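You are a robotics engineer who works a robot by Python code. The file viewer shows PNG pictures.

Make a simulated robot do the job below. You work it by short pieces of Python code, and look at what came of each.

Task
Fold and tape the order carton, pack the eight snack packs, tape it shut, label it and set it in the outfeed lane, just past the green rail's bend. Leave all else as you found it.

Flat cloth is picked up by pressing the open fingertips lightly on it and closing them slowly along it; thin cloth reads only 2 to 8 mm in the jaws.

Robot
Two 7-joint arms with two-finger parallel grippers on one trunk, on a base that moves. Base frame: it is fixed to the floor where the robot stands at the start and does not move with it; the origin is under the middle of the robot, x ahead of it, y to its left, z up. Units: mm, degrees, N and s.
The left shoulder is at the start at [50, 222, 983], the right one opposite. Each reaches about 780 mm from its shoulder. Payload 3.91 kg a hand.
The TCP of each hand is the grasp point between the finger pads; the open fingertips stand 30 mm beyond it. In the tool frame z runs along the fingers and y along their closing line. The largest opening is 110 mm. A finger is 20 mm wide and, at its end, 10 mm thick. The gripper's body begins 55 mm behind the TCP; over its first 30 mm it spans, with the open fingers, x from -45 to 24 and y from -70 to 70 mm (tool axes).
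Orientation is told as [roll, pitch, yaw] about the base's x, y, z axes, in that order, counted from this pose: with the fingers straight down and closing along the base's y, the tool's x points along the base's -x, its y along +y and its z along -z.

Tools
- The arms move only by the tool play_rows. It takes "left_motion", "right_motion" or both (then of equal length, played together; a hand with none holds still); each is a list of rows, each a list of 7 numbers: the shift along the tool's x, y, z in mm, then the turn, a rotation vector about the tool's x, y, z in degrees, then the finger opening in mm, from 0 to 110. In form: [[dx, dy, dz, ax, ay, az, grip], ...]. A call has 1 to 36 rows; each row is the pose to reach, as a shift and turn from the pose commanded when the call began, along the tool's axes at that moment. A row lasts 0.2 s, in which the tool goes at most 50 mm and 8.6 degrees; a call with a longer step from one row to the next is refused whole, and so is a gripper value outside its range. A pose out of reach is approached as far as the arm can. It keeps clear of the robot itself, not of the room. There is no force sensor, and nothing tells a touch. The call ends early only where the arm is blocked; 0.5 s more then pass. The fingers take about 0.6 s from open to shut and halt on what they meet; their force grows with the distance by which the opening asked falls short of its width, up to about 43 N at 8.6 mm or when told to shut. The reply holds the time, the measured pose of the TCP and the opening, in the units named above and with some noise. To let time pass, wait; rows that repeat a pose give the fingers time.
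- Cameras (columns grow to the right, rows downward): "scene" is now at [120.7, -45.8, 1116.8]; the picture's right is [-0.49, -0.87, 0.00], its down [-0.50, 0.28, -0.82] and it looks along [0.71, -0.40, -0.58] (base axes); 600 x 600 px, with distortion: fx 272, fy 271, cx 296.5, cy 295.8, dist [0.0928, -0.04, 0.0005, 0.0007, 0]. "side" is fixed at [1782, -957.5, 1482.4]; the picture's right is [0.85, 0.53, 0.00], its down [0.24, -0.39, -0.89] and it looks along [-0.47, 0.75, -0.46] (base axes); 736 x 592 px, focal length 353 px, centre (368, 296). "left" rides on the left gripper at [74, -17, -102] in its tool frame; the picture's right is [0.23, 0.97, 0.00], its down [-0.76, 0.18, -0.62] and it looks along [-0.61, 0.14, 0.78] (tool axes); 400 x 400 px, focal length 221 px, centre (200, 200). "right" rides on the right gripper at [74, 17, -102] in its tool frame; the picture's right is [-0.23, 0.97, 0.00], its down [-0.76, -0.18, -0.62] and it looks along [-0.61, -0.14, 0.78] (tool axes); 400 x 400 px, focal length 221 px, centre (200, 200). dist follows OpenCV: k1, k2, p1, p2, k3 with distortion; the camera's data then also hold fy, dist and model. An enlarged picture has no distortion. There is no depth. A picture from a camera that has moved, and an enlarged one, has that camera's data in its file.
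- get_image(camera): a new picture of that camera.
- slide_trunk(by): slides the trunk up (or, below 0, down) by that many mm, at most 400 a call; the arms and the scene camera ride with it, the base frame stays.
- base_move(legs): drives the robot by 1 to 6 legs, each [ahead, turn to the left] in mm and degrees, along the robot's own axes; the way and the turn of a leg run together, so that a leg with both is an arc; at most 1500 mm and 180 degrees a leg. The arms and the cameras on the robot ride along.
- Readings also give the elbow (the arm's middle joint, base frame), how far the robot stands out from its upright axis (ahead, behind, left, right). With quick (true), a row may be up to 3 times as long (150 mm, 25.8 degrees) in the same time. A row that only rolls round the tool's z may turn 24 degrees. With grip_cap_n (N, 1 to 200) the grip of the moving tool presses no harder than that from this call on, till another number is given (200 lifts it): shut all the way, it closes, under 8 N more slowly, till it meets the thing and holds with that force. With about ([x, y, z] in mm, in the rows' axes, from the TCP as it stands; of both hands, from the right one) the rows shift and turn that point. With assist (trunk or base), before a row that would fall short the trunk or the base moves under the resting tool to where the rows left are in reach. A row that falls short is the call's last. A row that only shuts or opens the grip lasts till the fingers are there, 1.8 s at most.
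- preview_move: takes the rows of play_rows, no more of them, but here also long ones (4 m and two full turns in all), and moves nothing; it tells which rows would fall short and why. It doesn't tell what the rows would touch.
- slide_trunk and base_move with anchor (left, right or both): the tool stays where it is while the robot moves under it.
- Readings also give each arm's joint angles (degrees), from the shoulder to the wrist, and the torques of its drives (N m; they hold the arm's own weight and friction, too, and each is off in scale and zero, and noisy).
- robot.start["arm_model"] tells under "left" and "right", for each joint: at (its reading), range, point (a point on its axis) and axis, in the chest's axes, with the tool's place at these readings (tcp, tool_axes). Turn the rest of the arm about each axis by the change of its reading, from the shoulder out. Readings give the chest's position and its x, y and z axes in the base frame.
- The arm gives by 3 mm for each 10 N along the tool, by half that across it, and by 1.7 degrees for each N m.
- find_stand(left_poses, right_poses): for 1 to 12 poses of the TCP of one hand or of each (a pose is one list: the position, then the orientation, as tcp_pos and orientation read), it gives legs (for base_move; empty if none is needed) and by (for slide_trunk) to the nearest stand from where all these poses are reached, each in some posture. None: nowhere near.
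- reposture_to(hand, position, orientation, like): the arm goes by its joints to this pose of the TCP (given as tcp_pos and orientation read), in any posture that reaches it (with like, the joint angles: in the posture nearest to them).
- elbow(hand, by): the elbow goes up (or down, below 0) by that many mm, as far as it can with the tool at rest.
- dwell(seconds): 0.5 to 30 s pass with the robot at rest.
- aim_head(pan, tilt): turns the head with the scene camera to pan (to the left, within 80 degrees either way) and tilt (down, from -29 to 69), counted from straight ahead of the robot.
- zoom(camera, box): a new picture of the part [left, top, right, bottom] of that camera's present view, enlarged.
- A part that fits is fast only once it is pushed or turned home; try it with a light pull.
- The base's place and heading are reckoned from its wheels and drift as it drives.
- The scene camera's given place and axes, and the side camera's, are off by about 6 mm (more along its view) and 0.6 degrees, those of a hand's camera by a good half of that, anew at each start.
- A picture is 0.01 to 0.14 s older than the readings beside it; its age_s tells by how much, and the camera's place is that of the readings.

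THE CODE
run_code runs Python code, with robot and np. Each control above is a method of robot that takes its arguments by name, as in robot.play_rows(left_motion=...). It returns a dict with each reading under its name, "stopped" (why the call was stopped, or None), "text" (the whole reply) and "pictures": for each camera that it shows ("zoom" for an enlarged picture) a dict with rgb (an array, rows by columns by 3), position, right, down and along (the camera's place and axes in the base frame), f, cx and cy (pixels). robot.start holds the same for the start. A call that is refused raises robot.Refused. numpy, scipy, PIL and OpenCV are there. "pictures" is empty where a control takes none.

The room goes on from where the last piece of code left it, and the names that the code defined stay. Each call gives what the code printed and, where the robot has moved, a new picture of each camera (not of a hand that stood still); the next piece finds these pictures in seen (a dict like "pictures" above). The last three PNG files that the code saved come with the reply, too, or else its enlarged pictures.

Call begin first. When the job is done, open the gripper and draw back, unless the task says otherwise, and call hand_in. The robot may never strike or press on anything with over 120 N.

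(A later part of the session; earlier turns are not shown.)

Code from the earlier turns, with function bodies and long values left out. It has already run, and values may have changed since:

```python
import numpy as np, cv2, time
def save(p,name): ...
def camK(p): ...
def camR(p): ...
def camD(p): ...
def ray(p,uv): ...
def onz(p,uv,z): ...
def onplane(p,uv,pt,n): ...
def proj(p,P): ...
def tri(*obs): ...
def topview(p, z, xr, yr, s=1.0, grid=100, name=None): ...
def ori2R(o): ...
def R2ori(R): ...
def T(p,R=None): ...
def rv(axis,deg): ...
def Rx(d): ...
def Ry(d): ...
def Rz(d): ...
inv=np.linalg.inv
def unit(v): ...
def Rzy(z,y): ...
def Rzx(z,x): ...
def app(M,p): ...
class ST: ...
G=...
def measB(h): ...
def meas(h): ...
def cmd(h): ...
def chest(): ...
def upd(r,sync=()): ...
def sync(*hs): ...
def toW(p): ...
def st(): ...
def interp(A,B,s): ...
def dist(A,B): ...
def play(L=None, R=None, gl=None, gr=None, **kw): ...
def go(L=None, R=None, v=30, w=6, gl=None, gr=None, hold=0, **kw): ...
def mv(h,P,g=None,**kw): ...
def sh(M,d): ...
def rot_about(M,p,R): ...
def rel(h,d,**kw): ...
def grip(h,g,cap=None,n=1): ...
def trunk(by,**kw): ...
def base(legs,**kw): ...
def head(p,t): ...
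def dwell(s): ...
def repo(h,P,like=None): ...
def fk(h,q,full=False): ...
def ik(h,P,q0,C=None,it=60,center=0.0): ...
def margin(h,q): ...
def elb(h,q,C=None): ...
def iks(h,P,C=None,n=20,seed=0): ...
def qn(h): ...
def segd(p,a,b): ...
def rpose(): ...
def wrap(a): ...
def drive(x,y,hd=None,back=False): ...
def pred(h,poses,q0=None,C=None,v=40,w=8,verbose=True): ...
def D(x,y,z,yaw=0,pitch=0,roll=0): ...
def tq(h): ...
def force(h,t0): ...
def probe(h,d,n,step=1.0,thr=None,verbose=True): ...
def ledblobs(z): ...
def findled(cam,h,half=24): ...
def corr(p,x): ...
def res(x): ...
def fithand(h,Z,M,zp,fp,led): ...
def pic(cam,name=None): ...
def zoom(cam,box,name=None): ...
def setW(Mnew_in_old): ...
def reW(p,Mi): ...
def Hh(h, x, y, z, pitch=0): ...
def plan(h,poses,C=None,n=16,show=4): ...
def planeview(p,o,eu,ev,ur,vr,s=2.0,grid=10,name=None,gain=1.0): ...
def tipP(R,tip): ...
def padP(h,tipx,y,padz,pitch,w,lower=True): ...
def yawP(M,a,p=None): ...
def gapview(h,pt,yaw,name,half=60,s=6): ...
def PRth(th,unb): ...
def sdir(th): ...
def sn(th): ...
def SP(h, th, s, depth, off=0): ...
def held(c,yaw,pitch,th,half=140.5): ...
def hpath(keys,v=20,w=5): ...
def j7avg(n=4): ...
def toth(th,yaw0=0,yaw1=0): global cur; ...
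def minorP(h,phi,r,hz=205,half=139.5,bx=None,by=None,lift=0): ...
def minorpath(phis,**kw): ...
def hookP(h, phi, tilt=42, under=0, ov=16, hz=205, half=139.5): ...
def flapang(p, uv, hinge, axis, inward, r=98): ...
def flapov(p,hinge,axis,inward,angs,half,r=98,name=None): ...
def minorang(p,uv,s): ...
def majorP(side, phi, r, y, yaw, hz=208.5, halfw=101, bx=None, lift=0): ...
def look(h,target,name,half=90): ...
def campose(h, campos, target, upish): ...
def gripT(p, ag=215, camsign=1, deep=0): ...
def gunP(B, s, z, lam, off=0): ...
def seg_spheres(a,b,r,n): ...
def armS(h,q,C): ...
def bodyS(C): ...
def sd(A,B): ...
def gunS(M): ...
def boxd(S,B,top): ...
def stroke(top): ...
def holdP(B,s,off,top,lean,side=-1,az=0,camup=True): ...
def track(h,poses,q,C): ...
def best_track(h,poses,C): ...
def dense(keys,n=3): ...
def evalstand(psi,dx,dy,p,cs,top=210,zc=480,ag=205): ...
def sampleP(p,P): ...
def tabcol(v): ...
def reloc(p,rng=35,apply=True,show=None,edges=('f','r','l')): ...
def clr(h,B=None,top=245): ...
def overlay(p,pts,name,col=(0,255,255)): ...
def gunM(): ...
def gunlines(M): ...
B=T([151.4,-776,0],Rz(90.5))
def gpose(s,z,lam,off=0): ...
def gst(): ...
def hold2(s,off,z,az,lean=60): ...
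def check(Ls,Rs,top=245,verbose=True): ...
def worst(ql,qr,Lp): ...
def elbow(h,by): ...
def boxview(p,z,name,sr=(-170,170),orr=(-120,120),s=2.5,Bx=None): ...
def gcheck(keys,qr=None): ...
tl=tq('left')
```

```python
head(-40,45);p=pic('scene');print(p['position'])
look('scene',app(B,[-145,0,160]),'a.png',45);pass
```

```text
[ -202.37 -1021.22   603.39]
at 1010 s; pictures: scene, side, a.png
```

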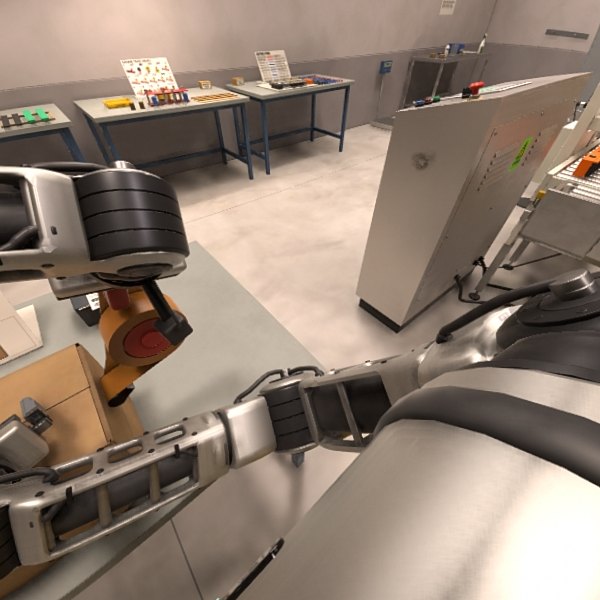

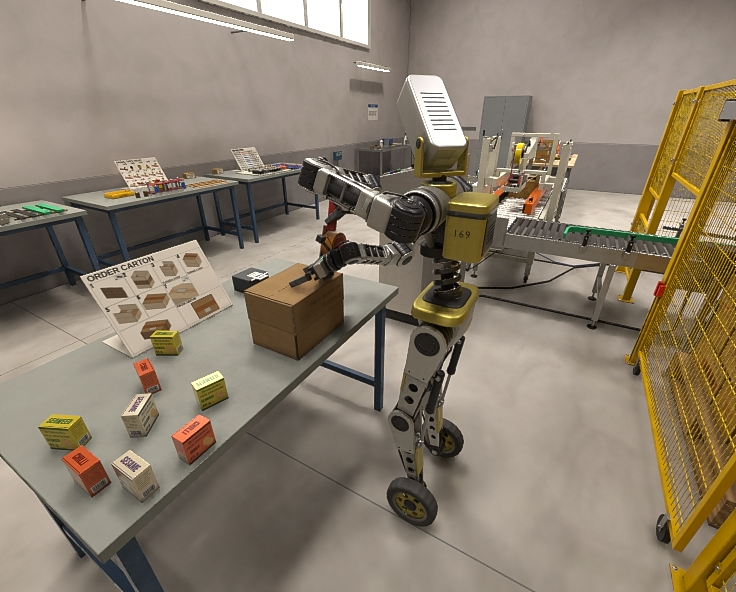

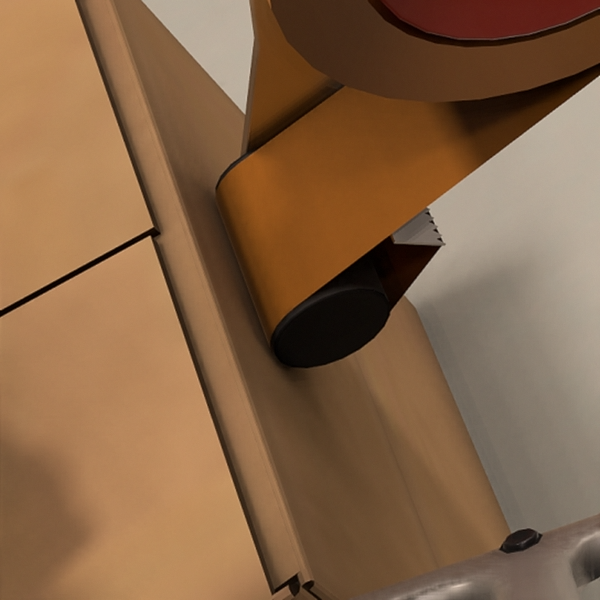

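```python
mv('left',gpose(-172,180,-15),v=3);print(force('left',tl),end=' ');gst()
Z=look('scene',app(B,[-150,0,160]),'a.png',45)
M=gunM();overlay(Z,gunlines(M@T([0,0,-2]))+[app(B,[[-141,-102,z],[-141,102,z]]) for z in(206,105)]+[app(B,[[-141,-24,150],[-141,24,150],[-141,24,177],[-141,-24,177],[-141,-24,150]])],'b.png')
```

```text
[ 1.08  0.13 -1.02] roller s,off,z [-173.8   -0.2  181.9] lam -15.1 c [-0.01  1.    0.  ]
at 1012 s; pictures: scene, left, side, a.png, b.png
```

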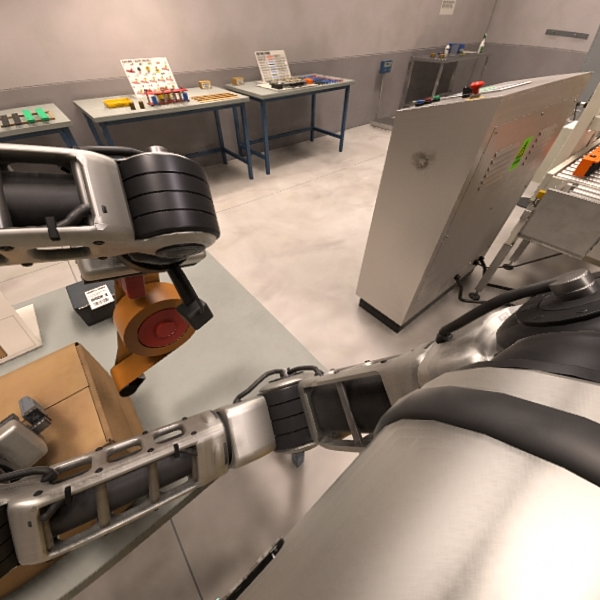

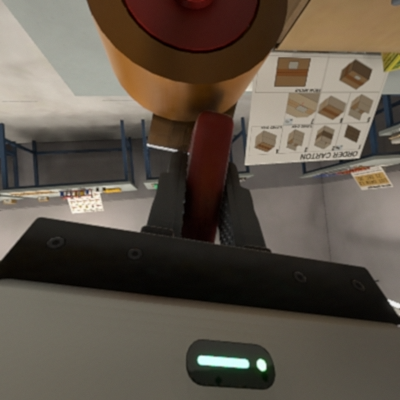

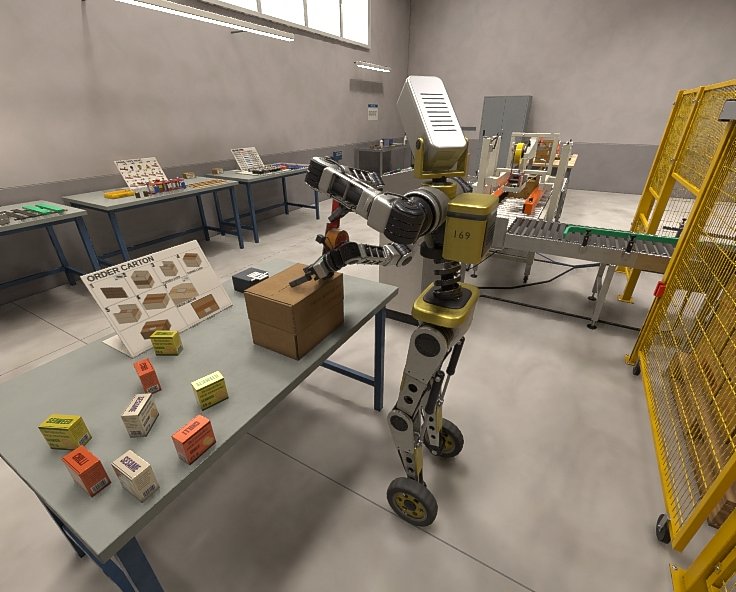

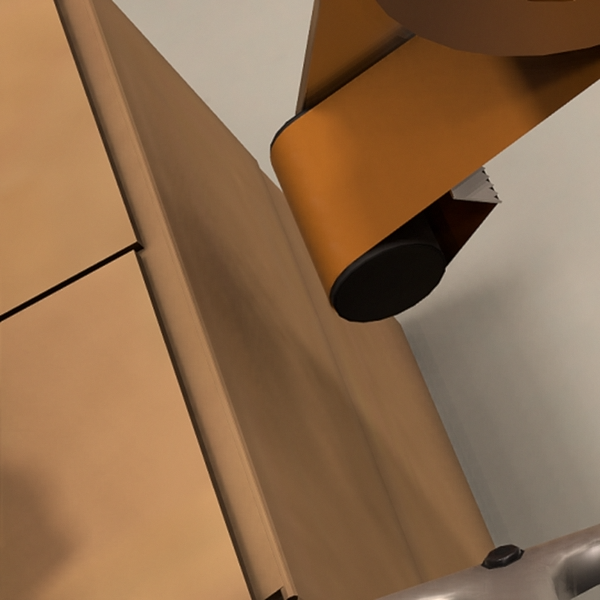

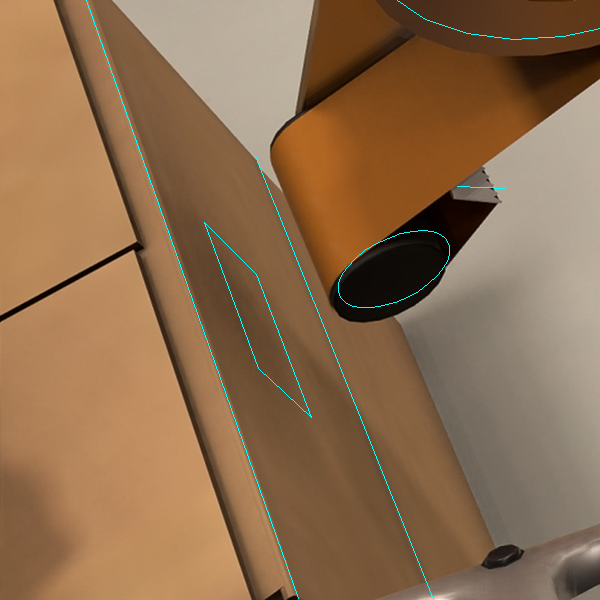

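```python
gcheck([(-170,165,-25),(-165,150,-35),(-165,150,-45),(-165,150,-55),(-165,150,-65)])
qr2=ik('right',cmd('right'),[15,-20,-55,91,-35,-70,-135])[0];print(qr2,elb('right',qr2))
gcheck([(-170,165,-25),(-165,150,-35),(-165,150,-45),(-165,150,-55),(-165,150,-65)],qr2)
```

```text
(-170, 165, -25) err 0 m 6 (55, 'cam', 'fore2', array([-295.,  132.,  356.]), array([-228.,  215.,  274.])) body 171 [ 104.  -17. -106.   84.   61.  -99.   89.]
(-165, 150, -35) err 1 m 0 (-8, 'up', 'wrist', array([-97., 145., 423.]), array([-65., 181., 322.])) body 185 [  78.  -23.  -93.   70.   27. -115.   67.]
(-165, 150, -45) err 90 m 0 (-32, 'up', 'wrist', array([-97., 152., 398.]), array([-65., 181., 322.])) body 223 [  73.  -23.  -98.   56.   22. -115.   60.]
(-165, 150, -55) err 164 m 0 (-76, 'up', 'wrist', array([-97., 172., 349.]), array([-65., 181., 322.])) body 212 [  62.  -23.  -97.   43.    5. -115.   47.]
(-165, 150, -65) err 222 m 0 (-86, 'up', 'wrist', array([-97., 192., 319.]), array([-65., 181., 322.])) body 185 [  54.  -23. -101.   31.   -2. -115.   40.]
[  14.65  -19.77  -54.25   91.28  -36.7   -68.09 -140.6 ] [ -171.41 -1069.28   215.1 ]
(-170, 165, -25) err 0 m 6 (87, 'up', 'wrist', array([-41., 202., 526.]), array([-66., 178., 322.])) body 171 [ 104.  -17. -106.   84.   61.  -99.   89.]
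(-165, 150, -35) err 1 m 0 (-10, 'up', 'wrist', array([-97., 145., 423.]), array([-66., 178., 322.])) body 185 [  78.  -23.  -93.   70.   27. -115.   67.]
(-165, 150, -45) err 90 m 0 (-34, 'up', 'wrist', array([-97., 152., 398.]), array([-66., 178., 322.])) body 223 [  73.  -23.  -98.   56.   22. -115.   60.]
(-165, 150, -55) err 164 m 0 (-78, 'up', 'wrist', array([-97., 172., 349.]), array([-66., 178., 322.])) body 212 [  62.  -23.  -97.   43.    5. -115.   47.]
(-165, 150, -65) err 222 m 0 (-86, 'up', 'wrist', array([-97., 192., 319.]), array([-66., 178., 322.])) body 185 [  54.  -23. -101.   31.   -2. -115.   40.]
at 1012 s; pictures: none, as the robot has not moved
```

```python
mv('left',[gpose(-170,165,-25),gpose(-160,150,-30)],v=5,w=2);st();gst();tl=tq('left')
ims=[]
for s_ in (-154,-151,-148,-145,-142,-139):
    mv('left',gpose(s_,150,-30),v=2,hold=2);lag=s_-(inv(B)@gunM())[0,3];F=force('left',tl);print(s_,'lag %.1f'%lag,F,tq('left')[4:],G.r['left_width'],end=' ');gst()
    ims.append(cv2.resize(look('scene',app(B,[-155,0,150]),None,40)['rgb'],(330,330)))
    if F[1]>9: break
while len(ims)<6: ims.append(ims[0]*0)
save(np.vstack([np.hstack(ims[:3]),np.hstack(ims[3:])]),'a.png')
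```

```text
left pos [  149.  -1072.3   319.6] z [ 0.74  0.34 -0.58] y [-0.02  0.87  0.5 ] w 21.7 err [ 0.  -2.   2.3] aerr [-0.3 -0.   0.4] q [ 102.  -21. -110.   79.   61.  -99.   87.]
right pos [ 129.2 -794.5  230.9] z [ 0.84  0.25 -0.48] y [ 0.29 -0.96 -0.  ] w 109.9 err [-2.2  2.5  3.7] aerr [ 0.4 -1.1  0.1] q [  34.  -10.  -72.   91.  -22.  -79. -120.]
chest [-302.9 -963.7  477.3] hd 0.3 t 1015.4
roller s,off,z [-162.8    0.9  151.6] lam -29.7 c [-0.01  1.   -0.  ]
-154 lag 3.3 [ 0.25 -0.17 -0.52] [-1.13 -0.89 -0.19] 21.7 roller s,off,z [-157.3    1.3  150.8] lam -29.7 c [-0.01  1.   -0.  ]
-151 lag 3.7 [ 0.05  0.04 -0.11] [-1.12 -0.81 -0.21] 21.7 roller s,off,z [-154.7   -0.2  151.4] lam -29.6 c [-0.01  1.    0.  ]
-148 lag 7.5 [-0.68  4.52 -0.25] [-0.89 -1.55 -0.53] 21.7 roller s,off,z [-155.5    0.3  149.4] lam -29.1 c [0. 1. 0.]
-145 lag 8.6 [-1.32  6.19  0.31] [-0.81 -1.97 -0.65] 21.7 roller s,off,z [-153.6    1.3  148.5] lam -28.6 c [0. 1. 0.]
-142 lag 8.9 [-1.63  5.74 -0.53] [-0.77 -2.02 -0.69] 21.7 roller s,off,z [-150.9    1.   147.2] lam -28.5 c [0. 1. 0.]
-139 lag 8.4 [-1.39  7.08  0.19] [-0.57 -2.17 -0.71] 21.7 roller s,off,z [-147.4    0.   149. ] lam -28.5 c [0. 1. 0.]
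at 1021 s; pictures: scene, left, side, a.png
```

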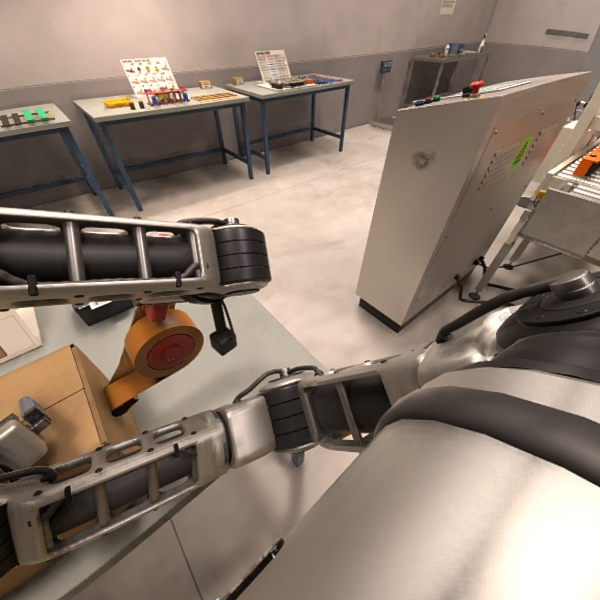

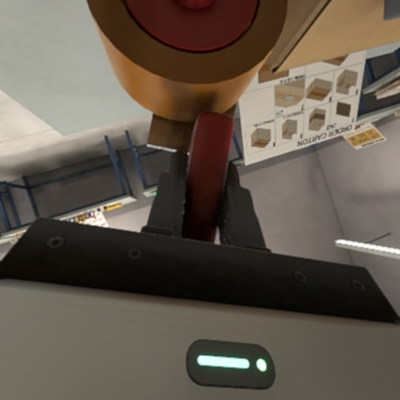

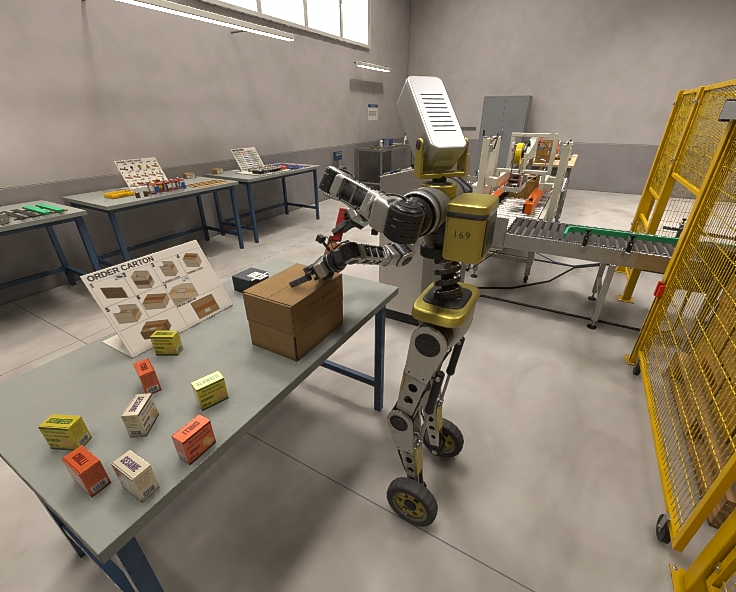

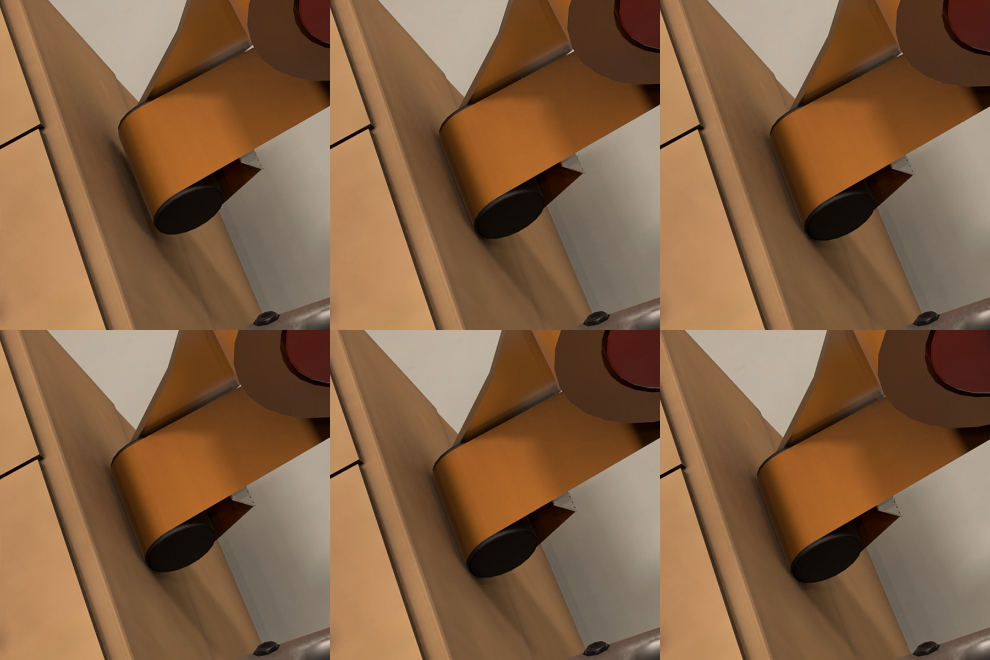

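```python
for z_ in (157,164,171):
    mv('left',gpose(-140,z_,-30),v=3);print(z_,force('left',tl),end=' ');gst()
look('scene',app(B,[-150,0,160]),'a.png',45)
mv('left',gpose(-160,174,-30),v=3);print(force('left',tl),end=' ');gst()
look('scene',app(B,[-150,0,160]),'b.png',45);pass
```

```text
157 [0.18 5.58 0.67] roller s,off,z [-149.1   -0.4  154.9] lam -28.7 c [0. 1. 0.]
164 [ 0.23  5.05 -1.48] roller s,off,z [-148.6   -0.3  162.3] lam -28.5 c [0. 1. 0.]
171 [-1.39  5.55  0.96] roller s,off,z [-148.1   -0.2  168.8] lam -28.6 c [0. 1. 0.]
[0.22 0.82 0.99] roller s,off,z [-161.7    0.6  175.6] lam -30.0 c [-0.  1.  0.]
at 1026 s; pictures: scene, left, side, a.png, b.png
```

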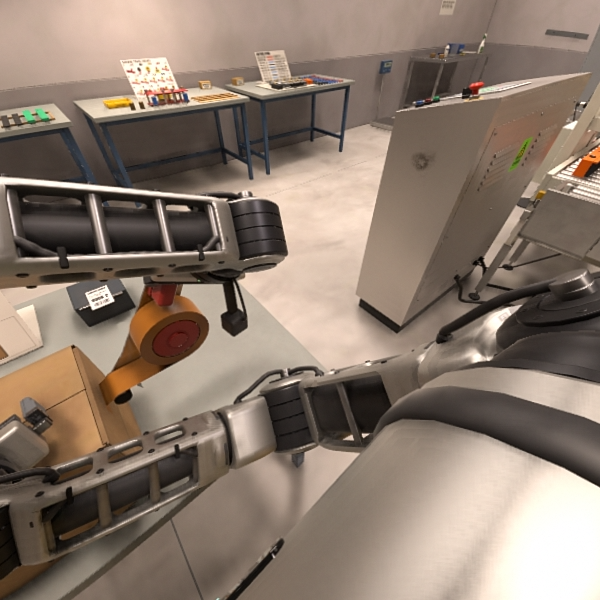

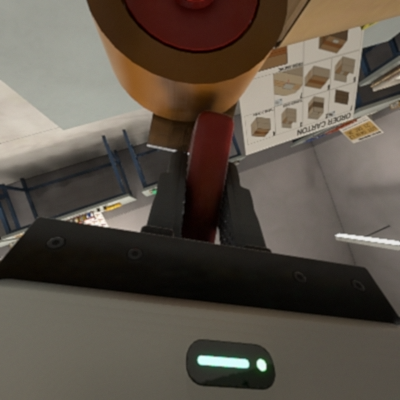

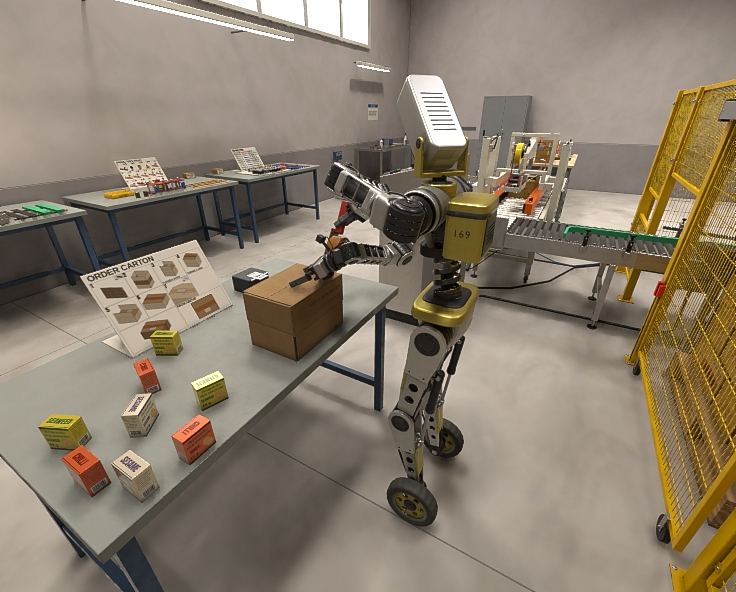

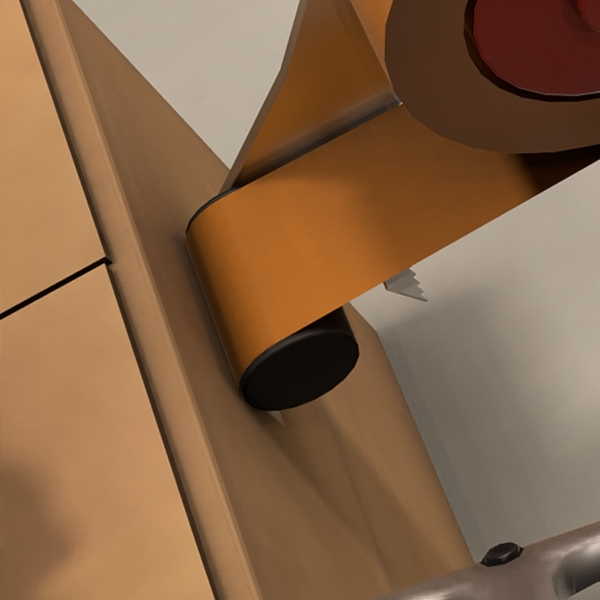

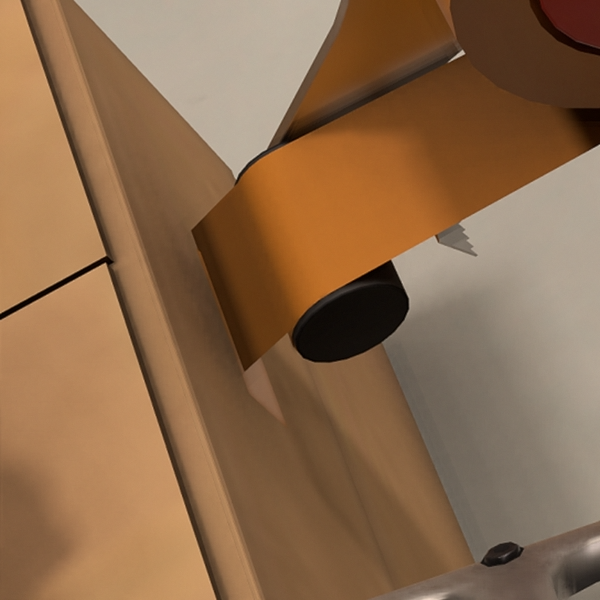

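```python
import inspect
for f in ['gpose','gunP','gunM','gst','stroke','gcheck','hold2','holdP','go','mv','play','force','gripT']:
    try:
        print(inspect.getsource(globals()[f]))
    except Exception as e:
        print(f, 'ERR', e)
st()
gst()
p=pic('scene','s0'); p=pic('left','l0'); p=pic('right','r0')
```

```text
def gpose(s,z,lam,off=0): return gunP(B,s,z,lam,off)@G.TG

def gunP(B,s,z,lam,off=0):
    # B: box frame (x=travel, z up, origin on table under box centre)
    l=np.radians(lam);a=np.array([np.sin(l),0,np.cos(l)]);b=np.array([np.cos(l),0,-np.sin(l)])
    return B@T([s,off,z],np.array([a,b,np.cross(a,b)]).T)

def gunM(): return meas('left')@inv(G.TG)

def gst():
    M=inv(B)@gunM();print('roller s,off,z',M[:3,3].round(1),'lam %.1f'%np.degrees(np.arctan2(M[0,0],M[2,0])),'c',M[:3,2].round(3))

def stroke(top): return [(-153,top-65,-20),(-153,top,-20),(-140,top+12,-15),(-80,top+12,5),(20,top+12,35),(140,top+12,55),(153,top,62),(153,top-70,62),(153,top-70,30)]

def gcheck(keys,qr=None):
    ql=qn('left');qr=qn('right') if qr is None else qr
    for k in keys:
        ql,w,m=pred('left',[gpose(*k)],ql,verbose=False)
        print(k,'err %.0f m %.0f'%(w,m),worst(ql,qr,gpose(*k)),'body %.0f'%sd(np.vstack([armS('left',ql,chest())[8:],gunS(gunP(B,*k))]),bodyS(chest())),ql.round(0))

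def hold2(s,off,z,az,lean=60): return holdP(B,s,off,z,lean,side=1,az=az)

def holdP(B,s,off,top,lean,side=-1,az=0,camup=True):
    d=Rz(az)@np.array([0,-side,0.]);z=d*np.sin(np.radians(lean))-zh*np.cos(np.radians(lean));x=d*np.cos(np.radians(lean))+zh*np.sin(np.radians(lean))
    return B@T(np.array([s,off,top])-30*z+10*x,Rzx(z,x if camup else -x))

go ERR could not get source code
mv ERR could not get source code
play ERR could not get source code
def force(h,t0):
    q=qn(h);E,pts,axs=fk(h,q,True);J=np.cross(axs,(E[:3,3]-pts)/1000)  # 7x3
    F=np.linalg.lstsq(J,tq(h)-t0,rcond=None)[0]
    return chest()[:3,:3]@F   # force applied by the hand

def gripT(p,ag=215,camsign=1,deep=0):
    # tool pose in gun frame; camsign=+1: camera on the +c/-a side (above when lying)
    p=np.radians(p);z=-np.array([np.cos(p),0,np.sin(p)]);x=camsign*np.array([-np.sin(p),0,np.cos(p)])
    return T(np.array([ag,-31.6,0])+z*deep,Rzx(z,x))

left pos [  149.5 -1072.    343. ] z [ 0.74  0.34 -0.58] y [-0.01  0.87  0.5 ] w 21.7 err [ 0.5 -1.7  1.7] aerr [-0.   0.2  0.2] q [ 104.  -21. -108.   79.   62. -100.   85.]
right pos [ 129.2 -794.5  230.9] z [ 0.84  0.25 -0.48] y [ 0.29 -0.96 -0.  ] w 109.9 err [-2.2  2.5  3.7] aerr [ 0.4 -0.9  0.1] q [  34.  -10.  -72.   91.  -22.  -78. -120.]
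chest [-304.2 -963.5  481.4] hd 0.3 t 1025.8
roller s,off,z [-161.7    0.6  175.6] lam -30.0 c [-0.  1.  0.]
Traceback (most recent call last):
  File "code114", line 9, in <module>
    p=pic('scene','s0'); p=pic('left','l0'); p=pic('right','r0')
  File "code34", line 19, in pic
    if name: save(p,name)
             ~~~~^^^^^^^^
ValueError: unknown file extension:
at 1026 s; pictures: none, as the robot has not moved
```

```python
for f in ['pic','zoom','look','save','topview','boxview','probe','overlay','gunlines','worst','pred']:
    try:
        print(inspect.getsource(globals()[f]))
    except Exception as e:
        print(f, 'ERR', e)
p=pic('scene','s0.png'); p=pic('left','l0.png'); p=pic('right','r0.png')
```

```text
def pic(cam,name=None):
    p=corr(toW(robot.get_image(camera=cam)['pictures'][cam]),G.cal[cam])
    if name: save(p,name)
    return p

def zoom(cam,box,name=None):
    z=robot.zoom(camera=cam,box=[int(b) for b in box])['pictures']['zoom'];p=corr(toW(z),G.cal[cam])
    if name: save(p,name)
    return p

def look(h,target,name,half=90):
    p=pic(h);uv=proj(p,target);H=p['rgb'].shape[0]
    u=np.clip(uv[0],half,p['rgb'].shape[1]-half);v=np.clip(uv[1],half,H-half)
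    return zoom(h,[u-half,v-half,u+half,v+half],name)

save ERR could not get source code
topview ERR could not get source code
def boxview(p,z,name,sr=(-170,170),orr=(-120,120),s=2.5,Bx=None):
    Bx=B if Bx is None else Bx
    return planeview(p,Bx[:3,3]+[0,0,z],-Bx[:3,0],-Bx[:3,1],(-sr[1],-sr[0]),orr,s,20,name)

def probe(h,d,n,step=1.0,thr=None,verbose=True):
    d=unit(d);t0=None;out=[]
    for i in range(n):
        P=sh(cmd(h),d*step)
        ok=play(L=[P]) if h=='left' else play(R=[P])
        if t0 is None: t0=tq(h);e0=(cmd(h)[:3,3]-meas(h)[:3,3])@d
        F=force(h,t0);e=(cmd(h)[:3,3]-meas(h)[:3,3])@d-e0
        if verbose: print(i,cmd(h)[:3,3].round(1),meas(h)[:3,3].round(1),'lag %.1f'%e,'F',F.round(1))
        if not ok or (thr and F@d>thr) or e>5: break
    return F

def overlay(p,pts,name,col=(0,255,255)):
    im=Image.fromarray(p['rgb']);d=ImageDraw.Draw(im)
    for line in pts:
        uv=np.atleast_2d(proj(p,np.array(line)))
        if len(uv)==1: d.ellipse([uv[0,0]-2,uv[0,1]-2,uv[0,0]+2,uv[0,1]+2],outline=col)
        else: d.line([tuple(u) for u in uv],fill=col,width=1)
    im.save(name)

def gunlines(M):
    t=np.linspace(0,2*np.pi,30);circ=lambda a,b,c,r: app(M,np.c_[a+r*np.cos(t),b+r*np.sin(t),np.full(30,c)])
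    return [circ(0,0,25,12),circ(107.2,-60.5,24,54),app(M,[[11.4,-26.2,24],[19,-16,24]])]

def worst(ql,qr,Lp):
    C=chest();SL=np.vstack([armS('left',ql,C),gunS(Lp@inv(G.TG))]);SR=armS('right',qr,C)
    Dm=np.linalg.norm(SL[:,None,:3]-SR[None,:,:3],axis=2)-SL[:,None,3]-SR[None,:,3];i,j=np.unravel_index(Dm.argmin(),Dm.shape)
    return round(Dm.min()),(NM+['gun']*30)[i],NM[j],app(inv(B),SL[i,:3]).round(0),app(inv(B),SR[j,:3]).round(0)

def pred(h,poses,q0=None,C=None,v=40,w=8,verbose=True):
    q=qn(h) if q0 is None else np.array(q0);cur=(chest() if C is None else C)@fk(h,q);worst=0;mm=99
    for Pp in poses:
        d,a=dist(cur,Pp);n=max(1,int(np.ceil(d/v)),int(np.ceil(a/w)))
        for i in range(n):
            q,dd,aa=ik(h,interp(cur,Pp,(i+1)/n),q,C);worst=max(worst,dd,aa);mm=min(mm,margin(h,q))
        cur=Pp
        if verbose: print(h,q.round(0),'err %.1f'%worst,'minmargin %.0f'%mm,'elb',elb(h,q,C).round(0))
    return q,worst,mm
at 1026 s; pictures: s0.png, l0.png, r0.png
```

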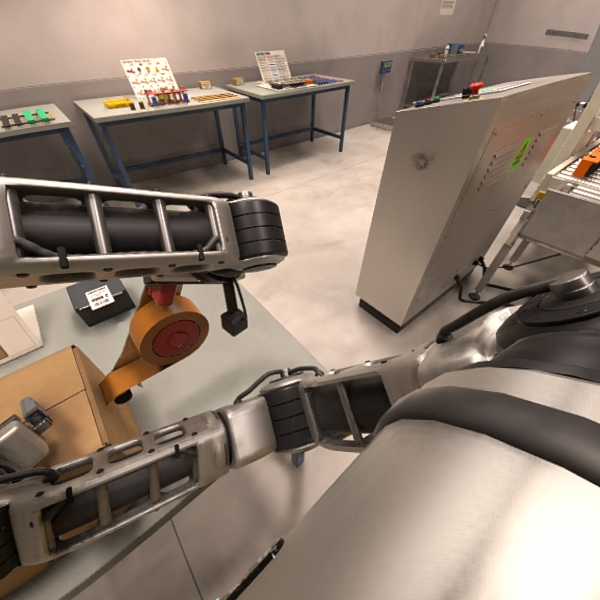

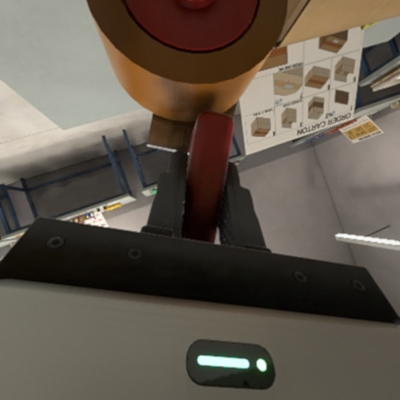

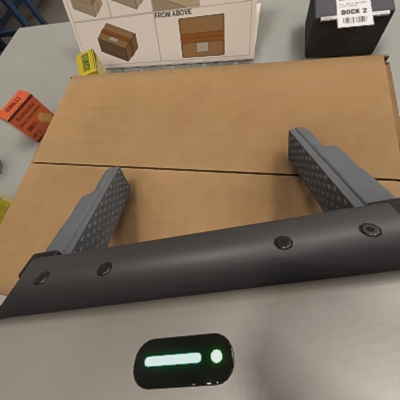

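```python
zoom('scene',[40,290,220,470],'z0.png')
gcheck([(-141,176,-30),(-141,200,-30),(-138,212,-25),(-130,218,-20),(-110,219,-15),(-95,219,-10)])
print(inv(B)@cmd('right'))
print(G.W)
```

```text
(-141, 176, -30) err 0 m 4 (48, 'cam', 'fore2', array([-283.,  132.,  356.]), array([-228.,  217.,  276.])) body 168 [ 111.  -19. -113.   85.   68.  -95.   89.]
(-141, 200, -30) err 0 m 4 (65, 'cam', 'fore2', array([-283.,  132.,  380.]), array([-228.,  217.,  276.])) body 154 [ 115.  -19. -112.   85.   72.  -94.   88.]
(-138, 212, -25) err 0 m 7 (57, 'gun', 'body+', array([-138.,   13.,  212.]), array([-77.,  88., 263.])) body 127 [ 128.  -16. -117.   92.   82.  -83.   93.]
(-130, 218, -20) err 0 m 9 (50, 'gun', 'body+', array([-130.,   13.,  218.]), array([-77.,  88., 263.])) body 104 [ 139.  -14. -123.   99.   89.  -70.   97.]
(-110, 219, -15) err 0 m 13 (41, 'gun', 'body+', array([-110.,   13.,  219.]), array([-77.,  88., 263.])) body 87 [ 148.  -10. -129.  108.   91.  -58.  102.]
(-95, 219, -10) err 0 m 15 (33, 'gun', 'body+', array([-118.,    0.,  261.]), array([-77.,  88., 263.])) body 89 [ 150.   -2. -132.  115.   86.  -53.  106.]
[[  0.14  -0.96   0.24 -20.78]
 [ -0.48  -0.28  -0.83  20.17]
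 [  0.87   0.    -0.5  227.16]
 [  0.     0.     0.     1.  ]]
[[  -1.     -0.01    0.   1175.31]
 [   0.01   -1.      0.   -930.04]
 [   0.      0.      1.    760.  ]
 [   0.      0.      0.      1.  ]]
at 1026 s; pictures: z0.png
```

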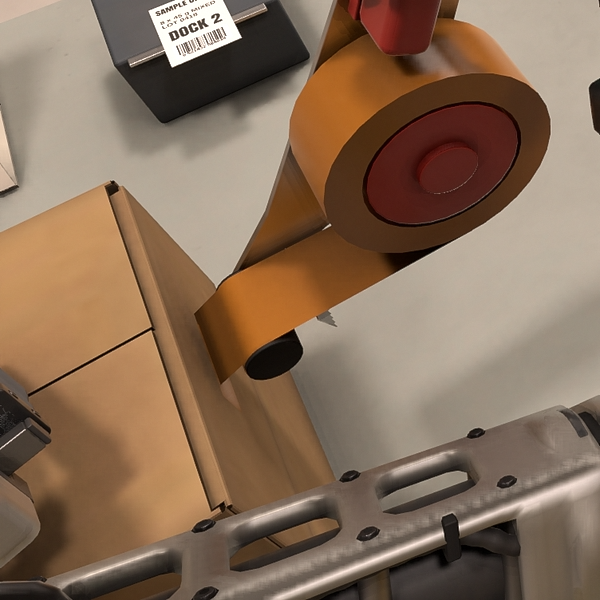

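```python
G.t0=tq('left')
def gstep(k,v=6,w=3):
    mv('left',gpose(*k),v=v,w=w);gst();print('  F',force('left',G.t0).round(1))
for k in [(-150,170,-30),(-142,168,-30),(-141.5,180,-30),(-141.5,192,-30),(-141.5,203,-29)]:
    gstep(k)
zoom('scene',[40,290,220,470],'z0.png');st()
```

```text
roller s,off,z [-151.5    1.5  172.3] lam -30.0 c [-0.  1.  0.]
  F [-0.   0.1  0.6]
roller s,off,z [-147.7   -0.3  168.5] lam -29.1 c [0. 1. 0.]
  F [ 0.1  3.3 -2.1]
roller s,off,z [-149.3    0.5  179. ] lam -28.8 c [-0.  1.  0.]
  F [-1.8  5.   0.8]
roller s,off,z [-148.3   -0.6  190.3] lam -28.8 c [-0.  1.  0.]
  F [-2.1  4.5 -0.2]
roller s,off,z [-147.9   -0.1  202.7] lam -27.9 c [0. 1. 0.]
  F [-0.2  3.8 -1.7]
left pos [  149.3 -1052.    374.8] z [ 0.74  0.32 -0.59] y [-0.01  0.88  0.47] w 21.7 err [ 0.5 -3.1  2.2] aerr [-1.1  0.1 -0. ] q [ 108.  -15. -104.   86.   64. -101.   86.]
right pos [ 129.2 -794.7  230.9] z [ 0.84  0.25 -0.48] y [ 0.29 -0.96 -0.  ] w 109.9 err [-2.2  2.3  3.7] aerr [ 0.4 -0.9  0.1] q [  34.  -10.  -72.   91.  -22.  -78. -120.]
chest [-303.7 -963.9  481.4] hd 0.3 t 1030.7
at 1031 s; pictures: scene, left, side, z0.png
```

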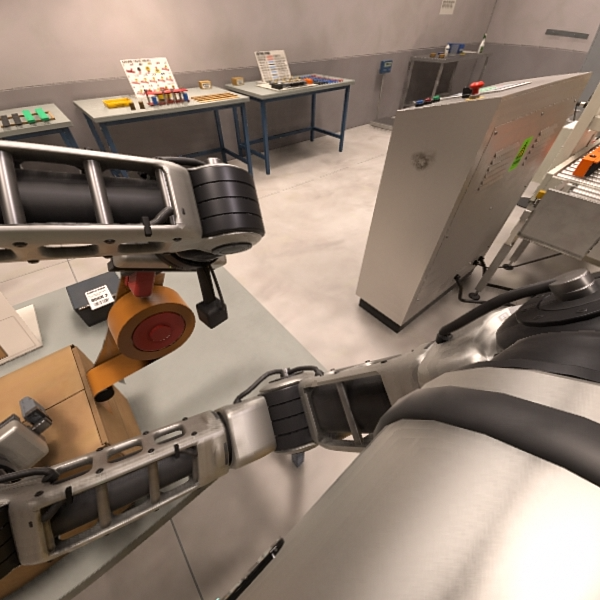

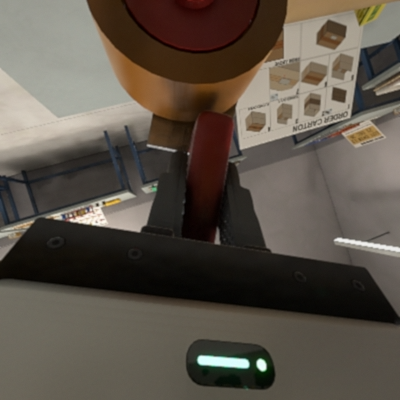

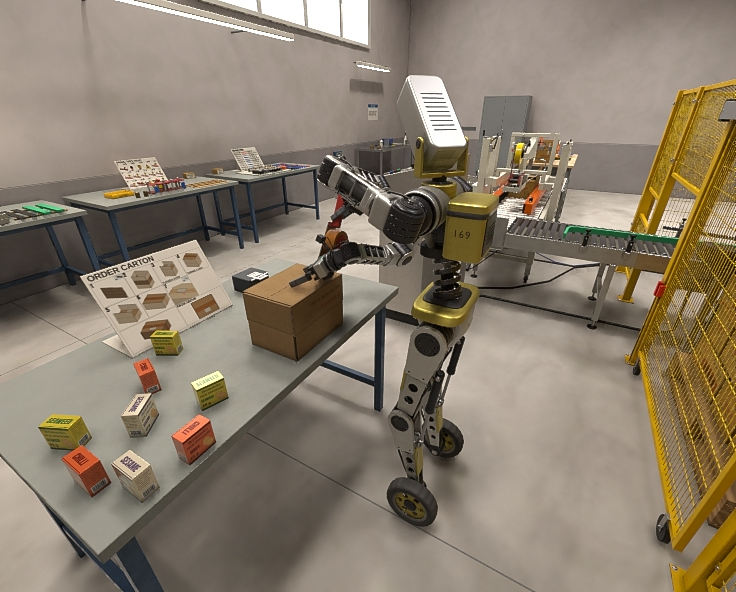

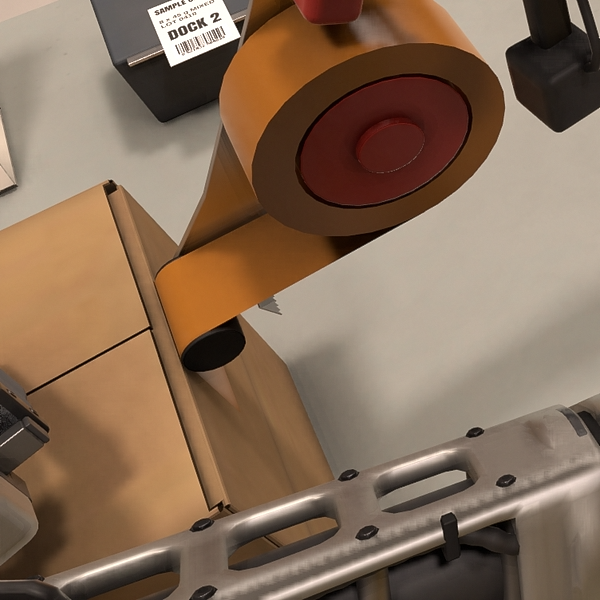

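```python
for k in [(-140,210,-27),(-137,215,-24),(-132,218,-21),(-124,218,-18),(-114,218,-15)]:
    gstep(k)
zoom('scene',[10,270,210,470],'z0.png');pic('right','r0.png');st()
```

```text
roller s,off,z [-142.9   -0.7  212.6] lam -26.9 c [-0.  1. -0.]
  F [ 1.1  0.6 -3. ]
roller s,off,z [-138.9   -1.1  218. ] lam -24.1 c [-0.  1.  0.]
  F [ 1.2 -0.8 -0.5]
roller s,off,z [-135.9    0.7  219.9] lam -20.9 c [-0.  1. -0.]
  F [ 1.3 -0.6 -0.7]
roller s,off,z [-124.7   -1.4  219.1] lam -18.0 c [-0.01  1.   -0.  ]
  F [ 0.3 -2.3 -0.2]
roller s,off,z [-114.8    0.1  219. ] lam -15.0 c [-0.01  1.    0.01]
  F [ 0.6 -4.2 -0. ]
left pos [ 149.4 -977.4  415.3] z [ 0.74  0.18 -0.65] y [-0.01  0.97  0.26] w 21.7 err [ 1.2 -1.   0.9] aerr [0.  0.3 0.3] q [112.   6. -98. 106.  64. -98.  92.]
right pos [ 129.1 -794.3  230.9] z [ 0.84  0.25 -0.48] y [ 0.28 -0.96 -0.  ] w 109.9 err [-2.3  2.7  3.7] aerr [ 0.4 -1.  -0. ] q [  34.  -10.  -72.   91.  -22.  -78. -120.]
chest [-304.1 -965.   479.7] hd 0.3 t 1035.8
at 1036 s; pictures: scene, left, side, z0.png, r0.png
```

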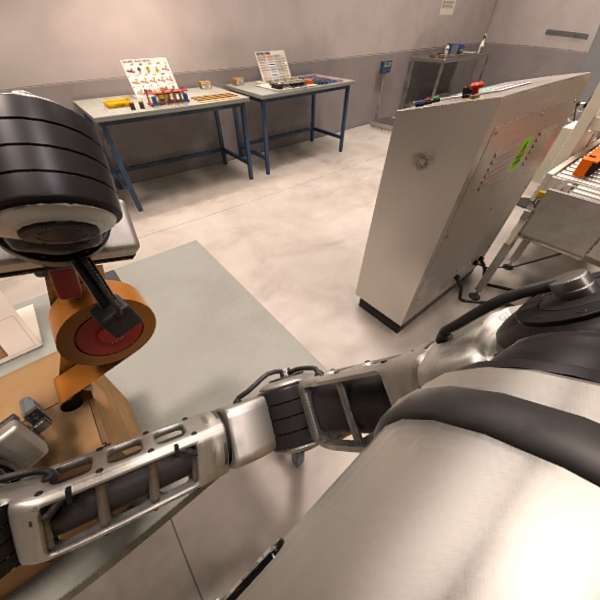

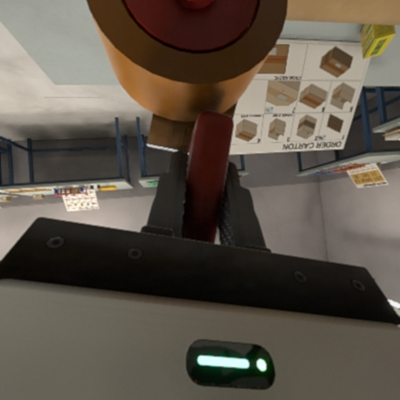

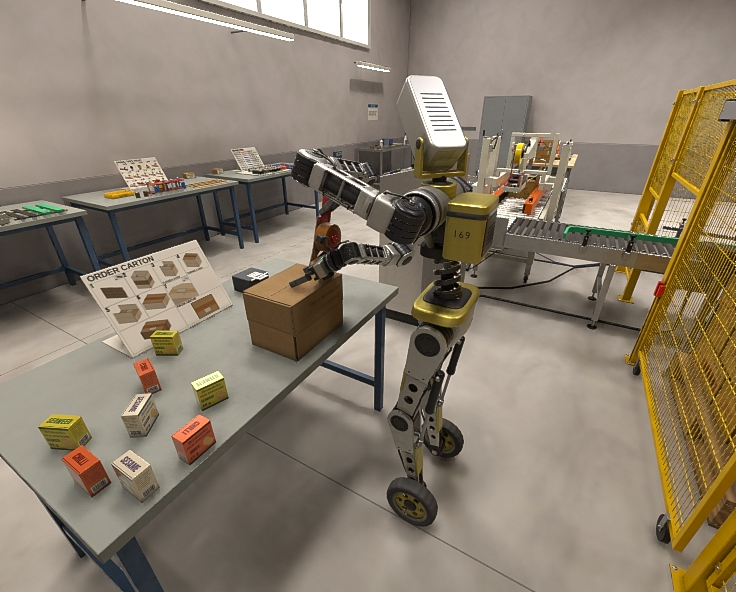

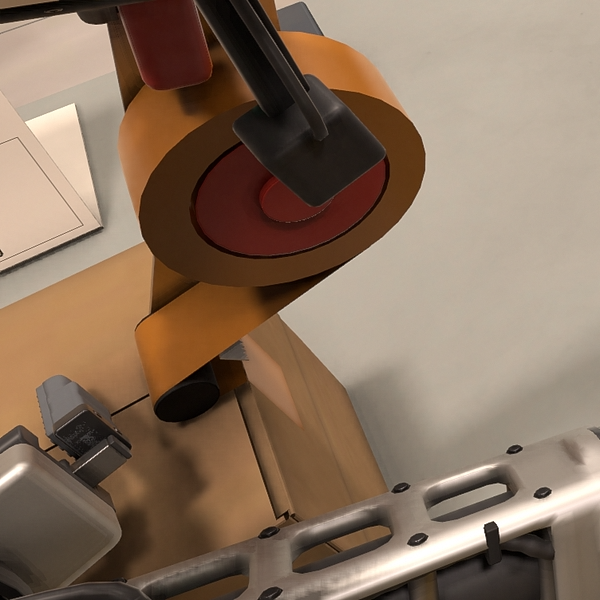

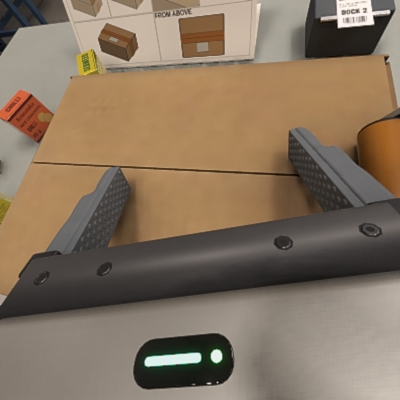

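```python
G.t0=tq('left')
for z in [217,216,215,214,213]:
    gstep((-116,z,-15))
    if force('left',G.t0)[2]<-7: break
st()
zoom('scene',[10,310,170,470],'z0.png');pic('right','r0.png');
```

```text
roller s,off,z [-116.8    0.9  218.5] lam -15.1 c [-0.  1.  0.]
  F [ 2.8  0.1 -2.5]
roller s,off,z [-116.2    0.2  218.6] lam -15.4 c [-0.01  1.   -0.  ]
  F [-0.5  2.  -4.4]
roller s,off,z [-116.3    0.3  218.6] lam -15.4 c [-0.01  1.   -0.  ]
  F [ 1.3  0.9 -6.7]
roller s,off,z [-117.6    0.7  218.9] lam -15.6 c [-0.  1. -0.]
  F [ 2.2  0.4 -7.1]
left pos [ 147.8 -982.2  414.3] z [ 0.74  0.19 -0.64] y [-0.01  0.96  0.27] w 21.7 err [-0.3 -3.8  3.9] aerr [0.6 0.  0.2] q [112.   5. -99. 106.  64. -98.  92.]
right pos [ 128.9 -794.5  230.9] z [ 0.84  0.25 -0.48] y [ 0.28 -0.96 -0.  ] w 109.9 err [-2.5  2.5  3.7] aerr [ 0.4 -1.2 -0. ] q [  34.  -10.  -72.   91.  -22.  -78. -120.]
chest [-304.6 -965.4  479.8] hd 0.3 t 1038.0
at 1038 s; pictures: scene, side, z0.png, r0.png
```

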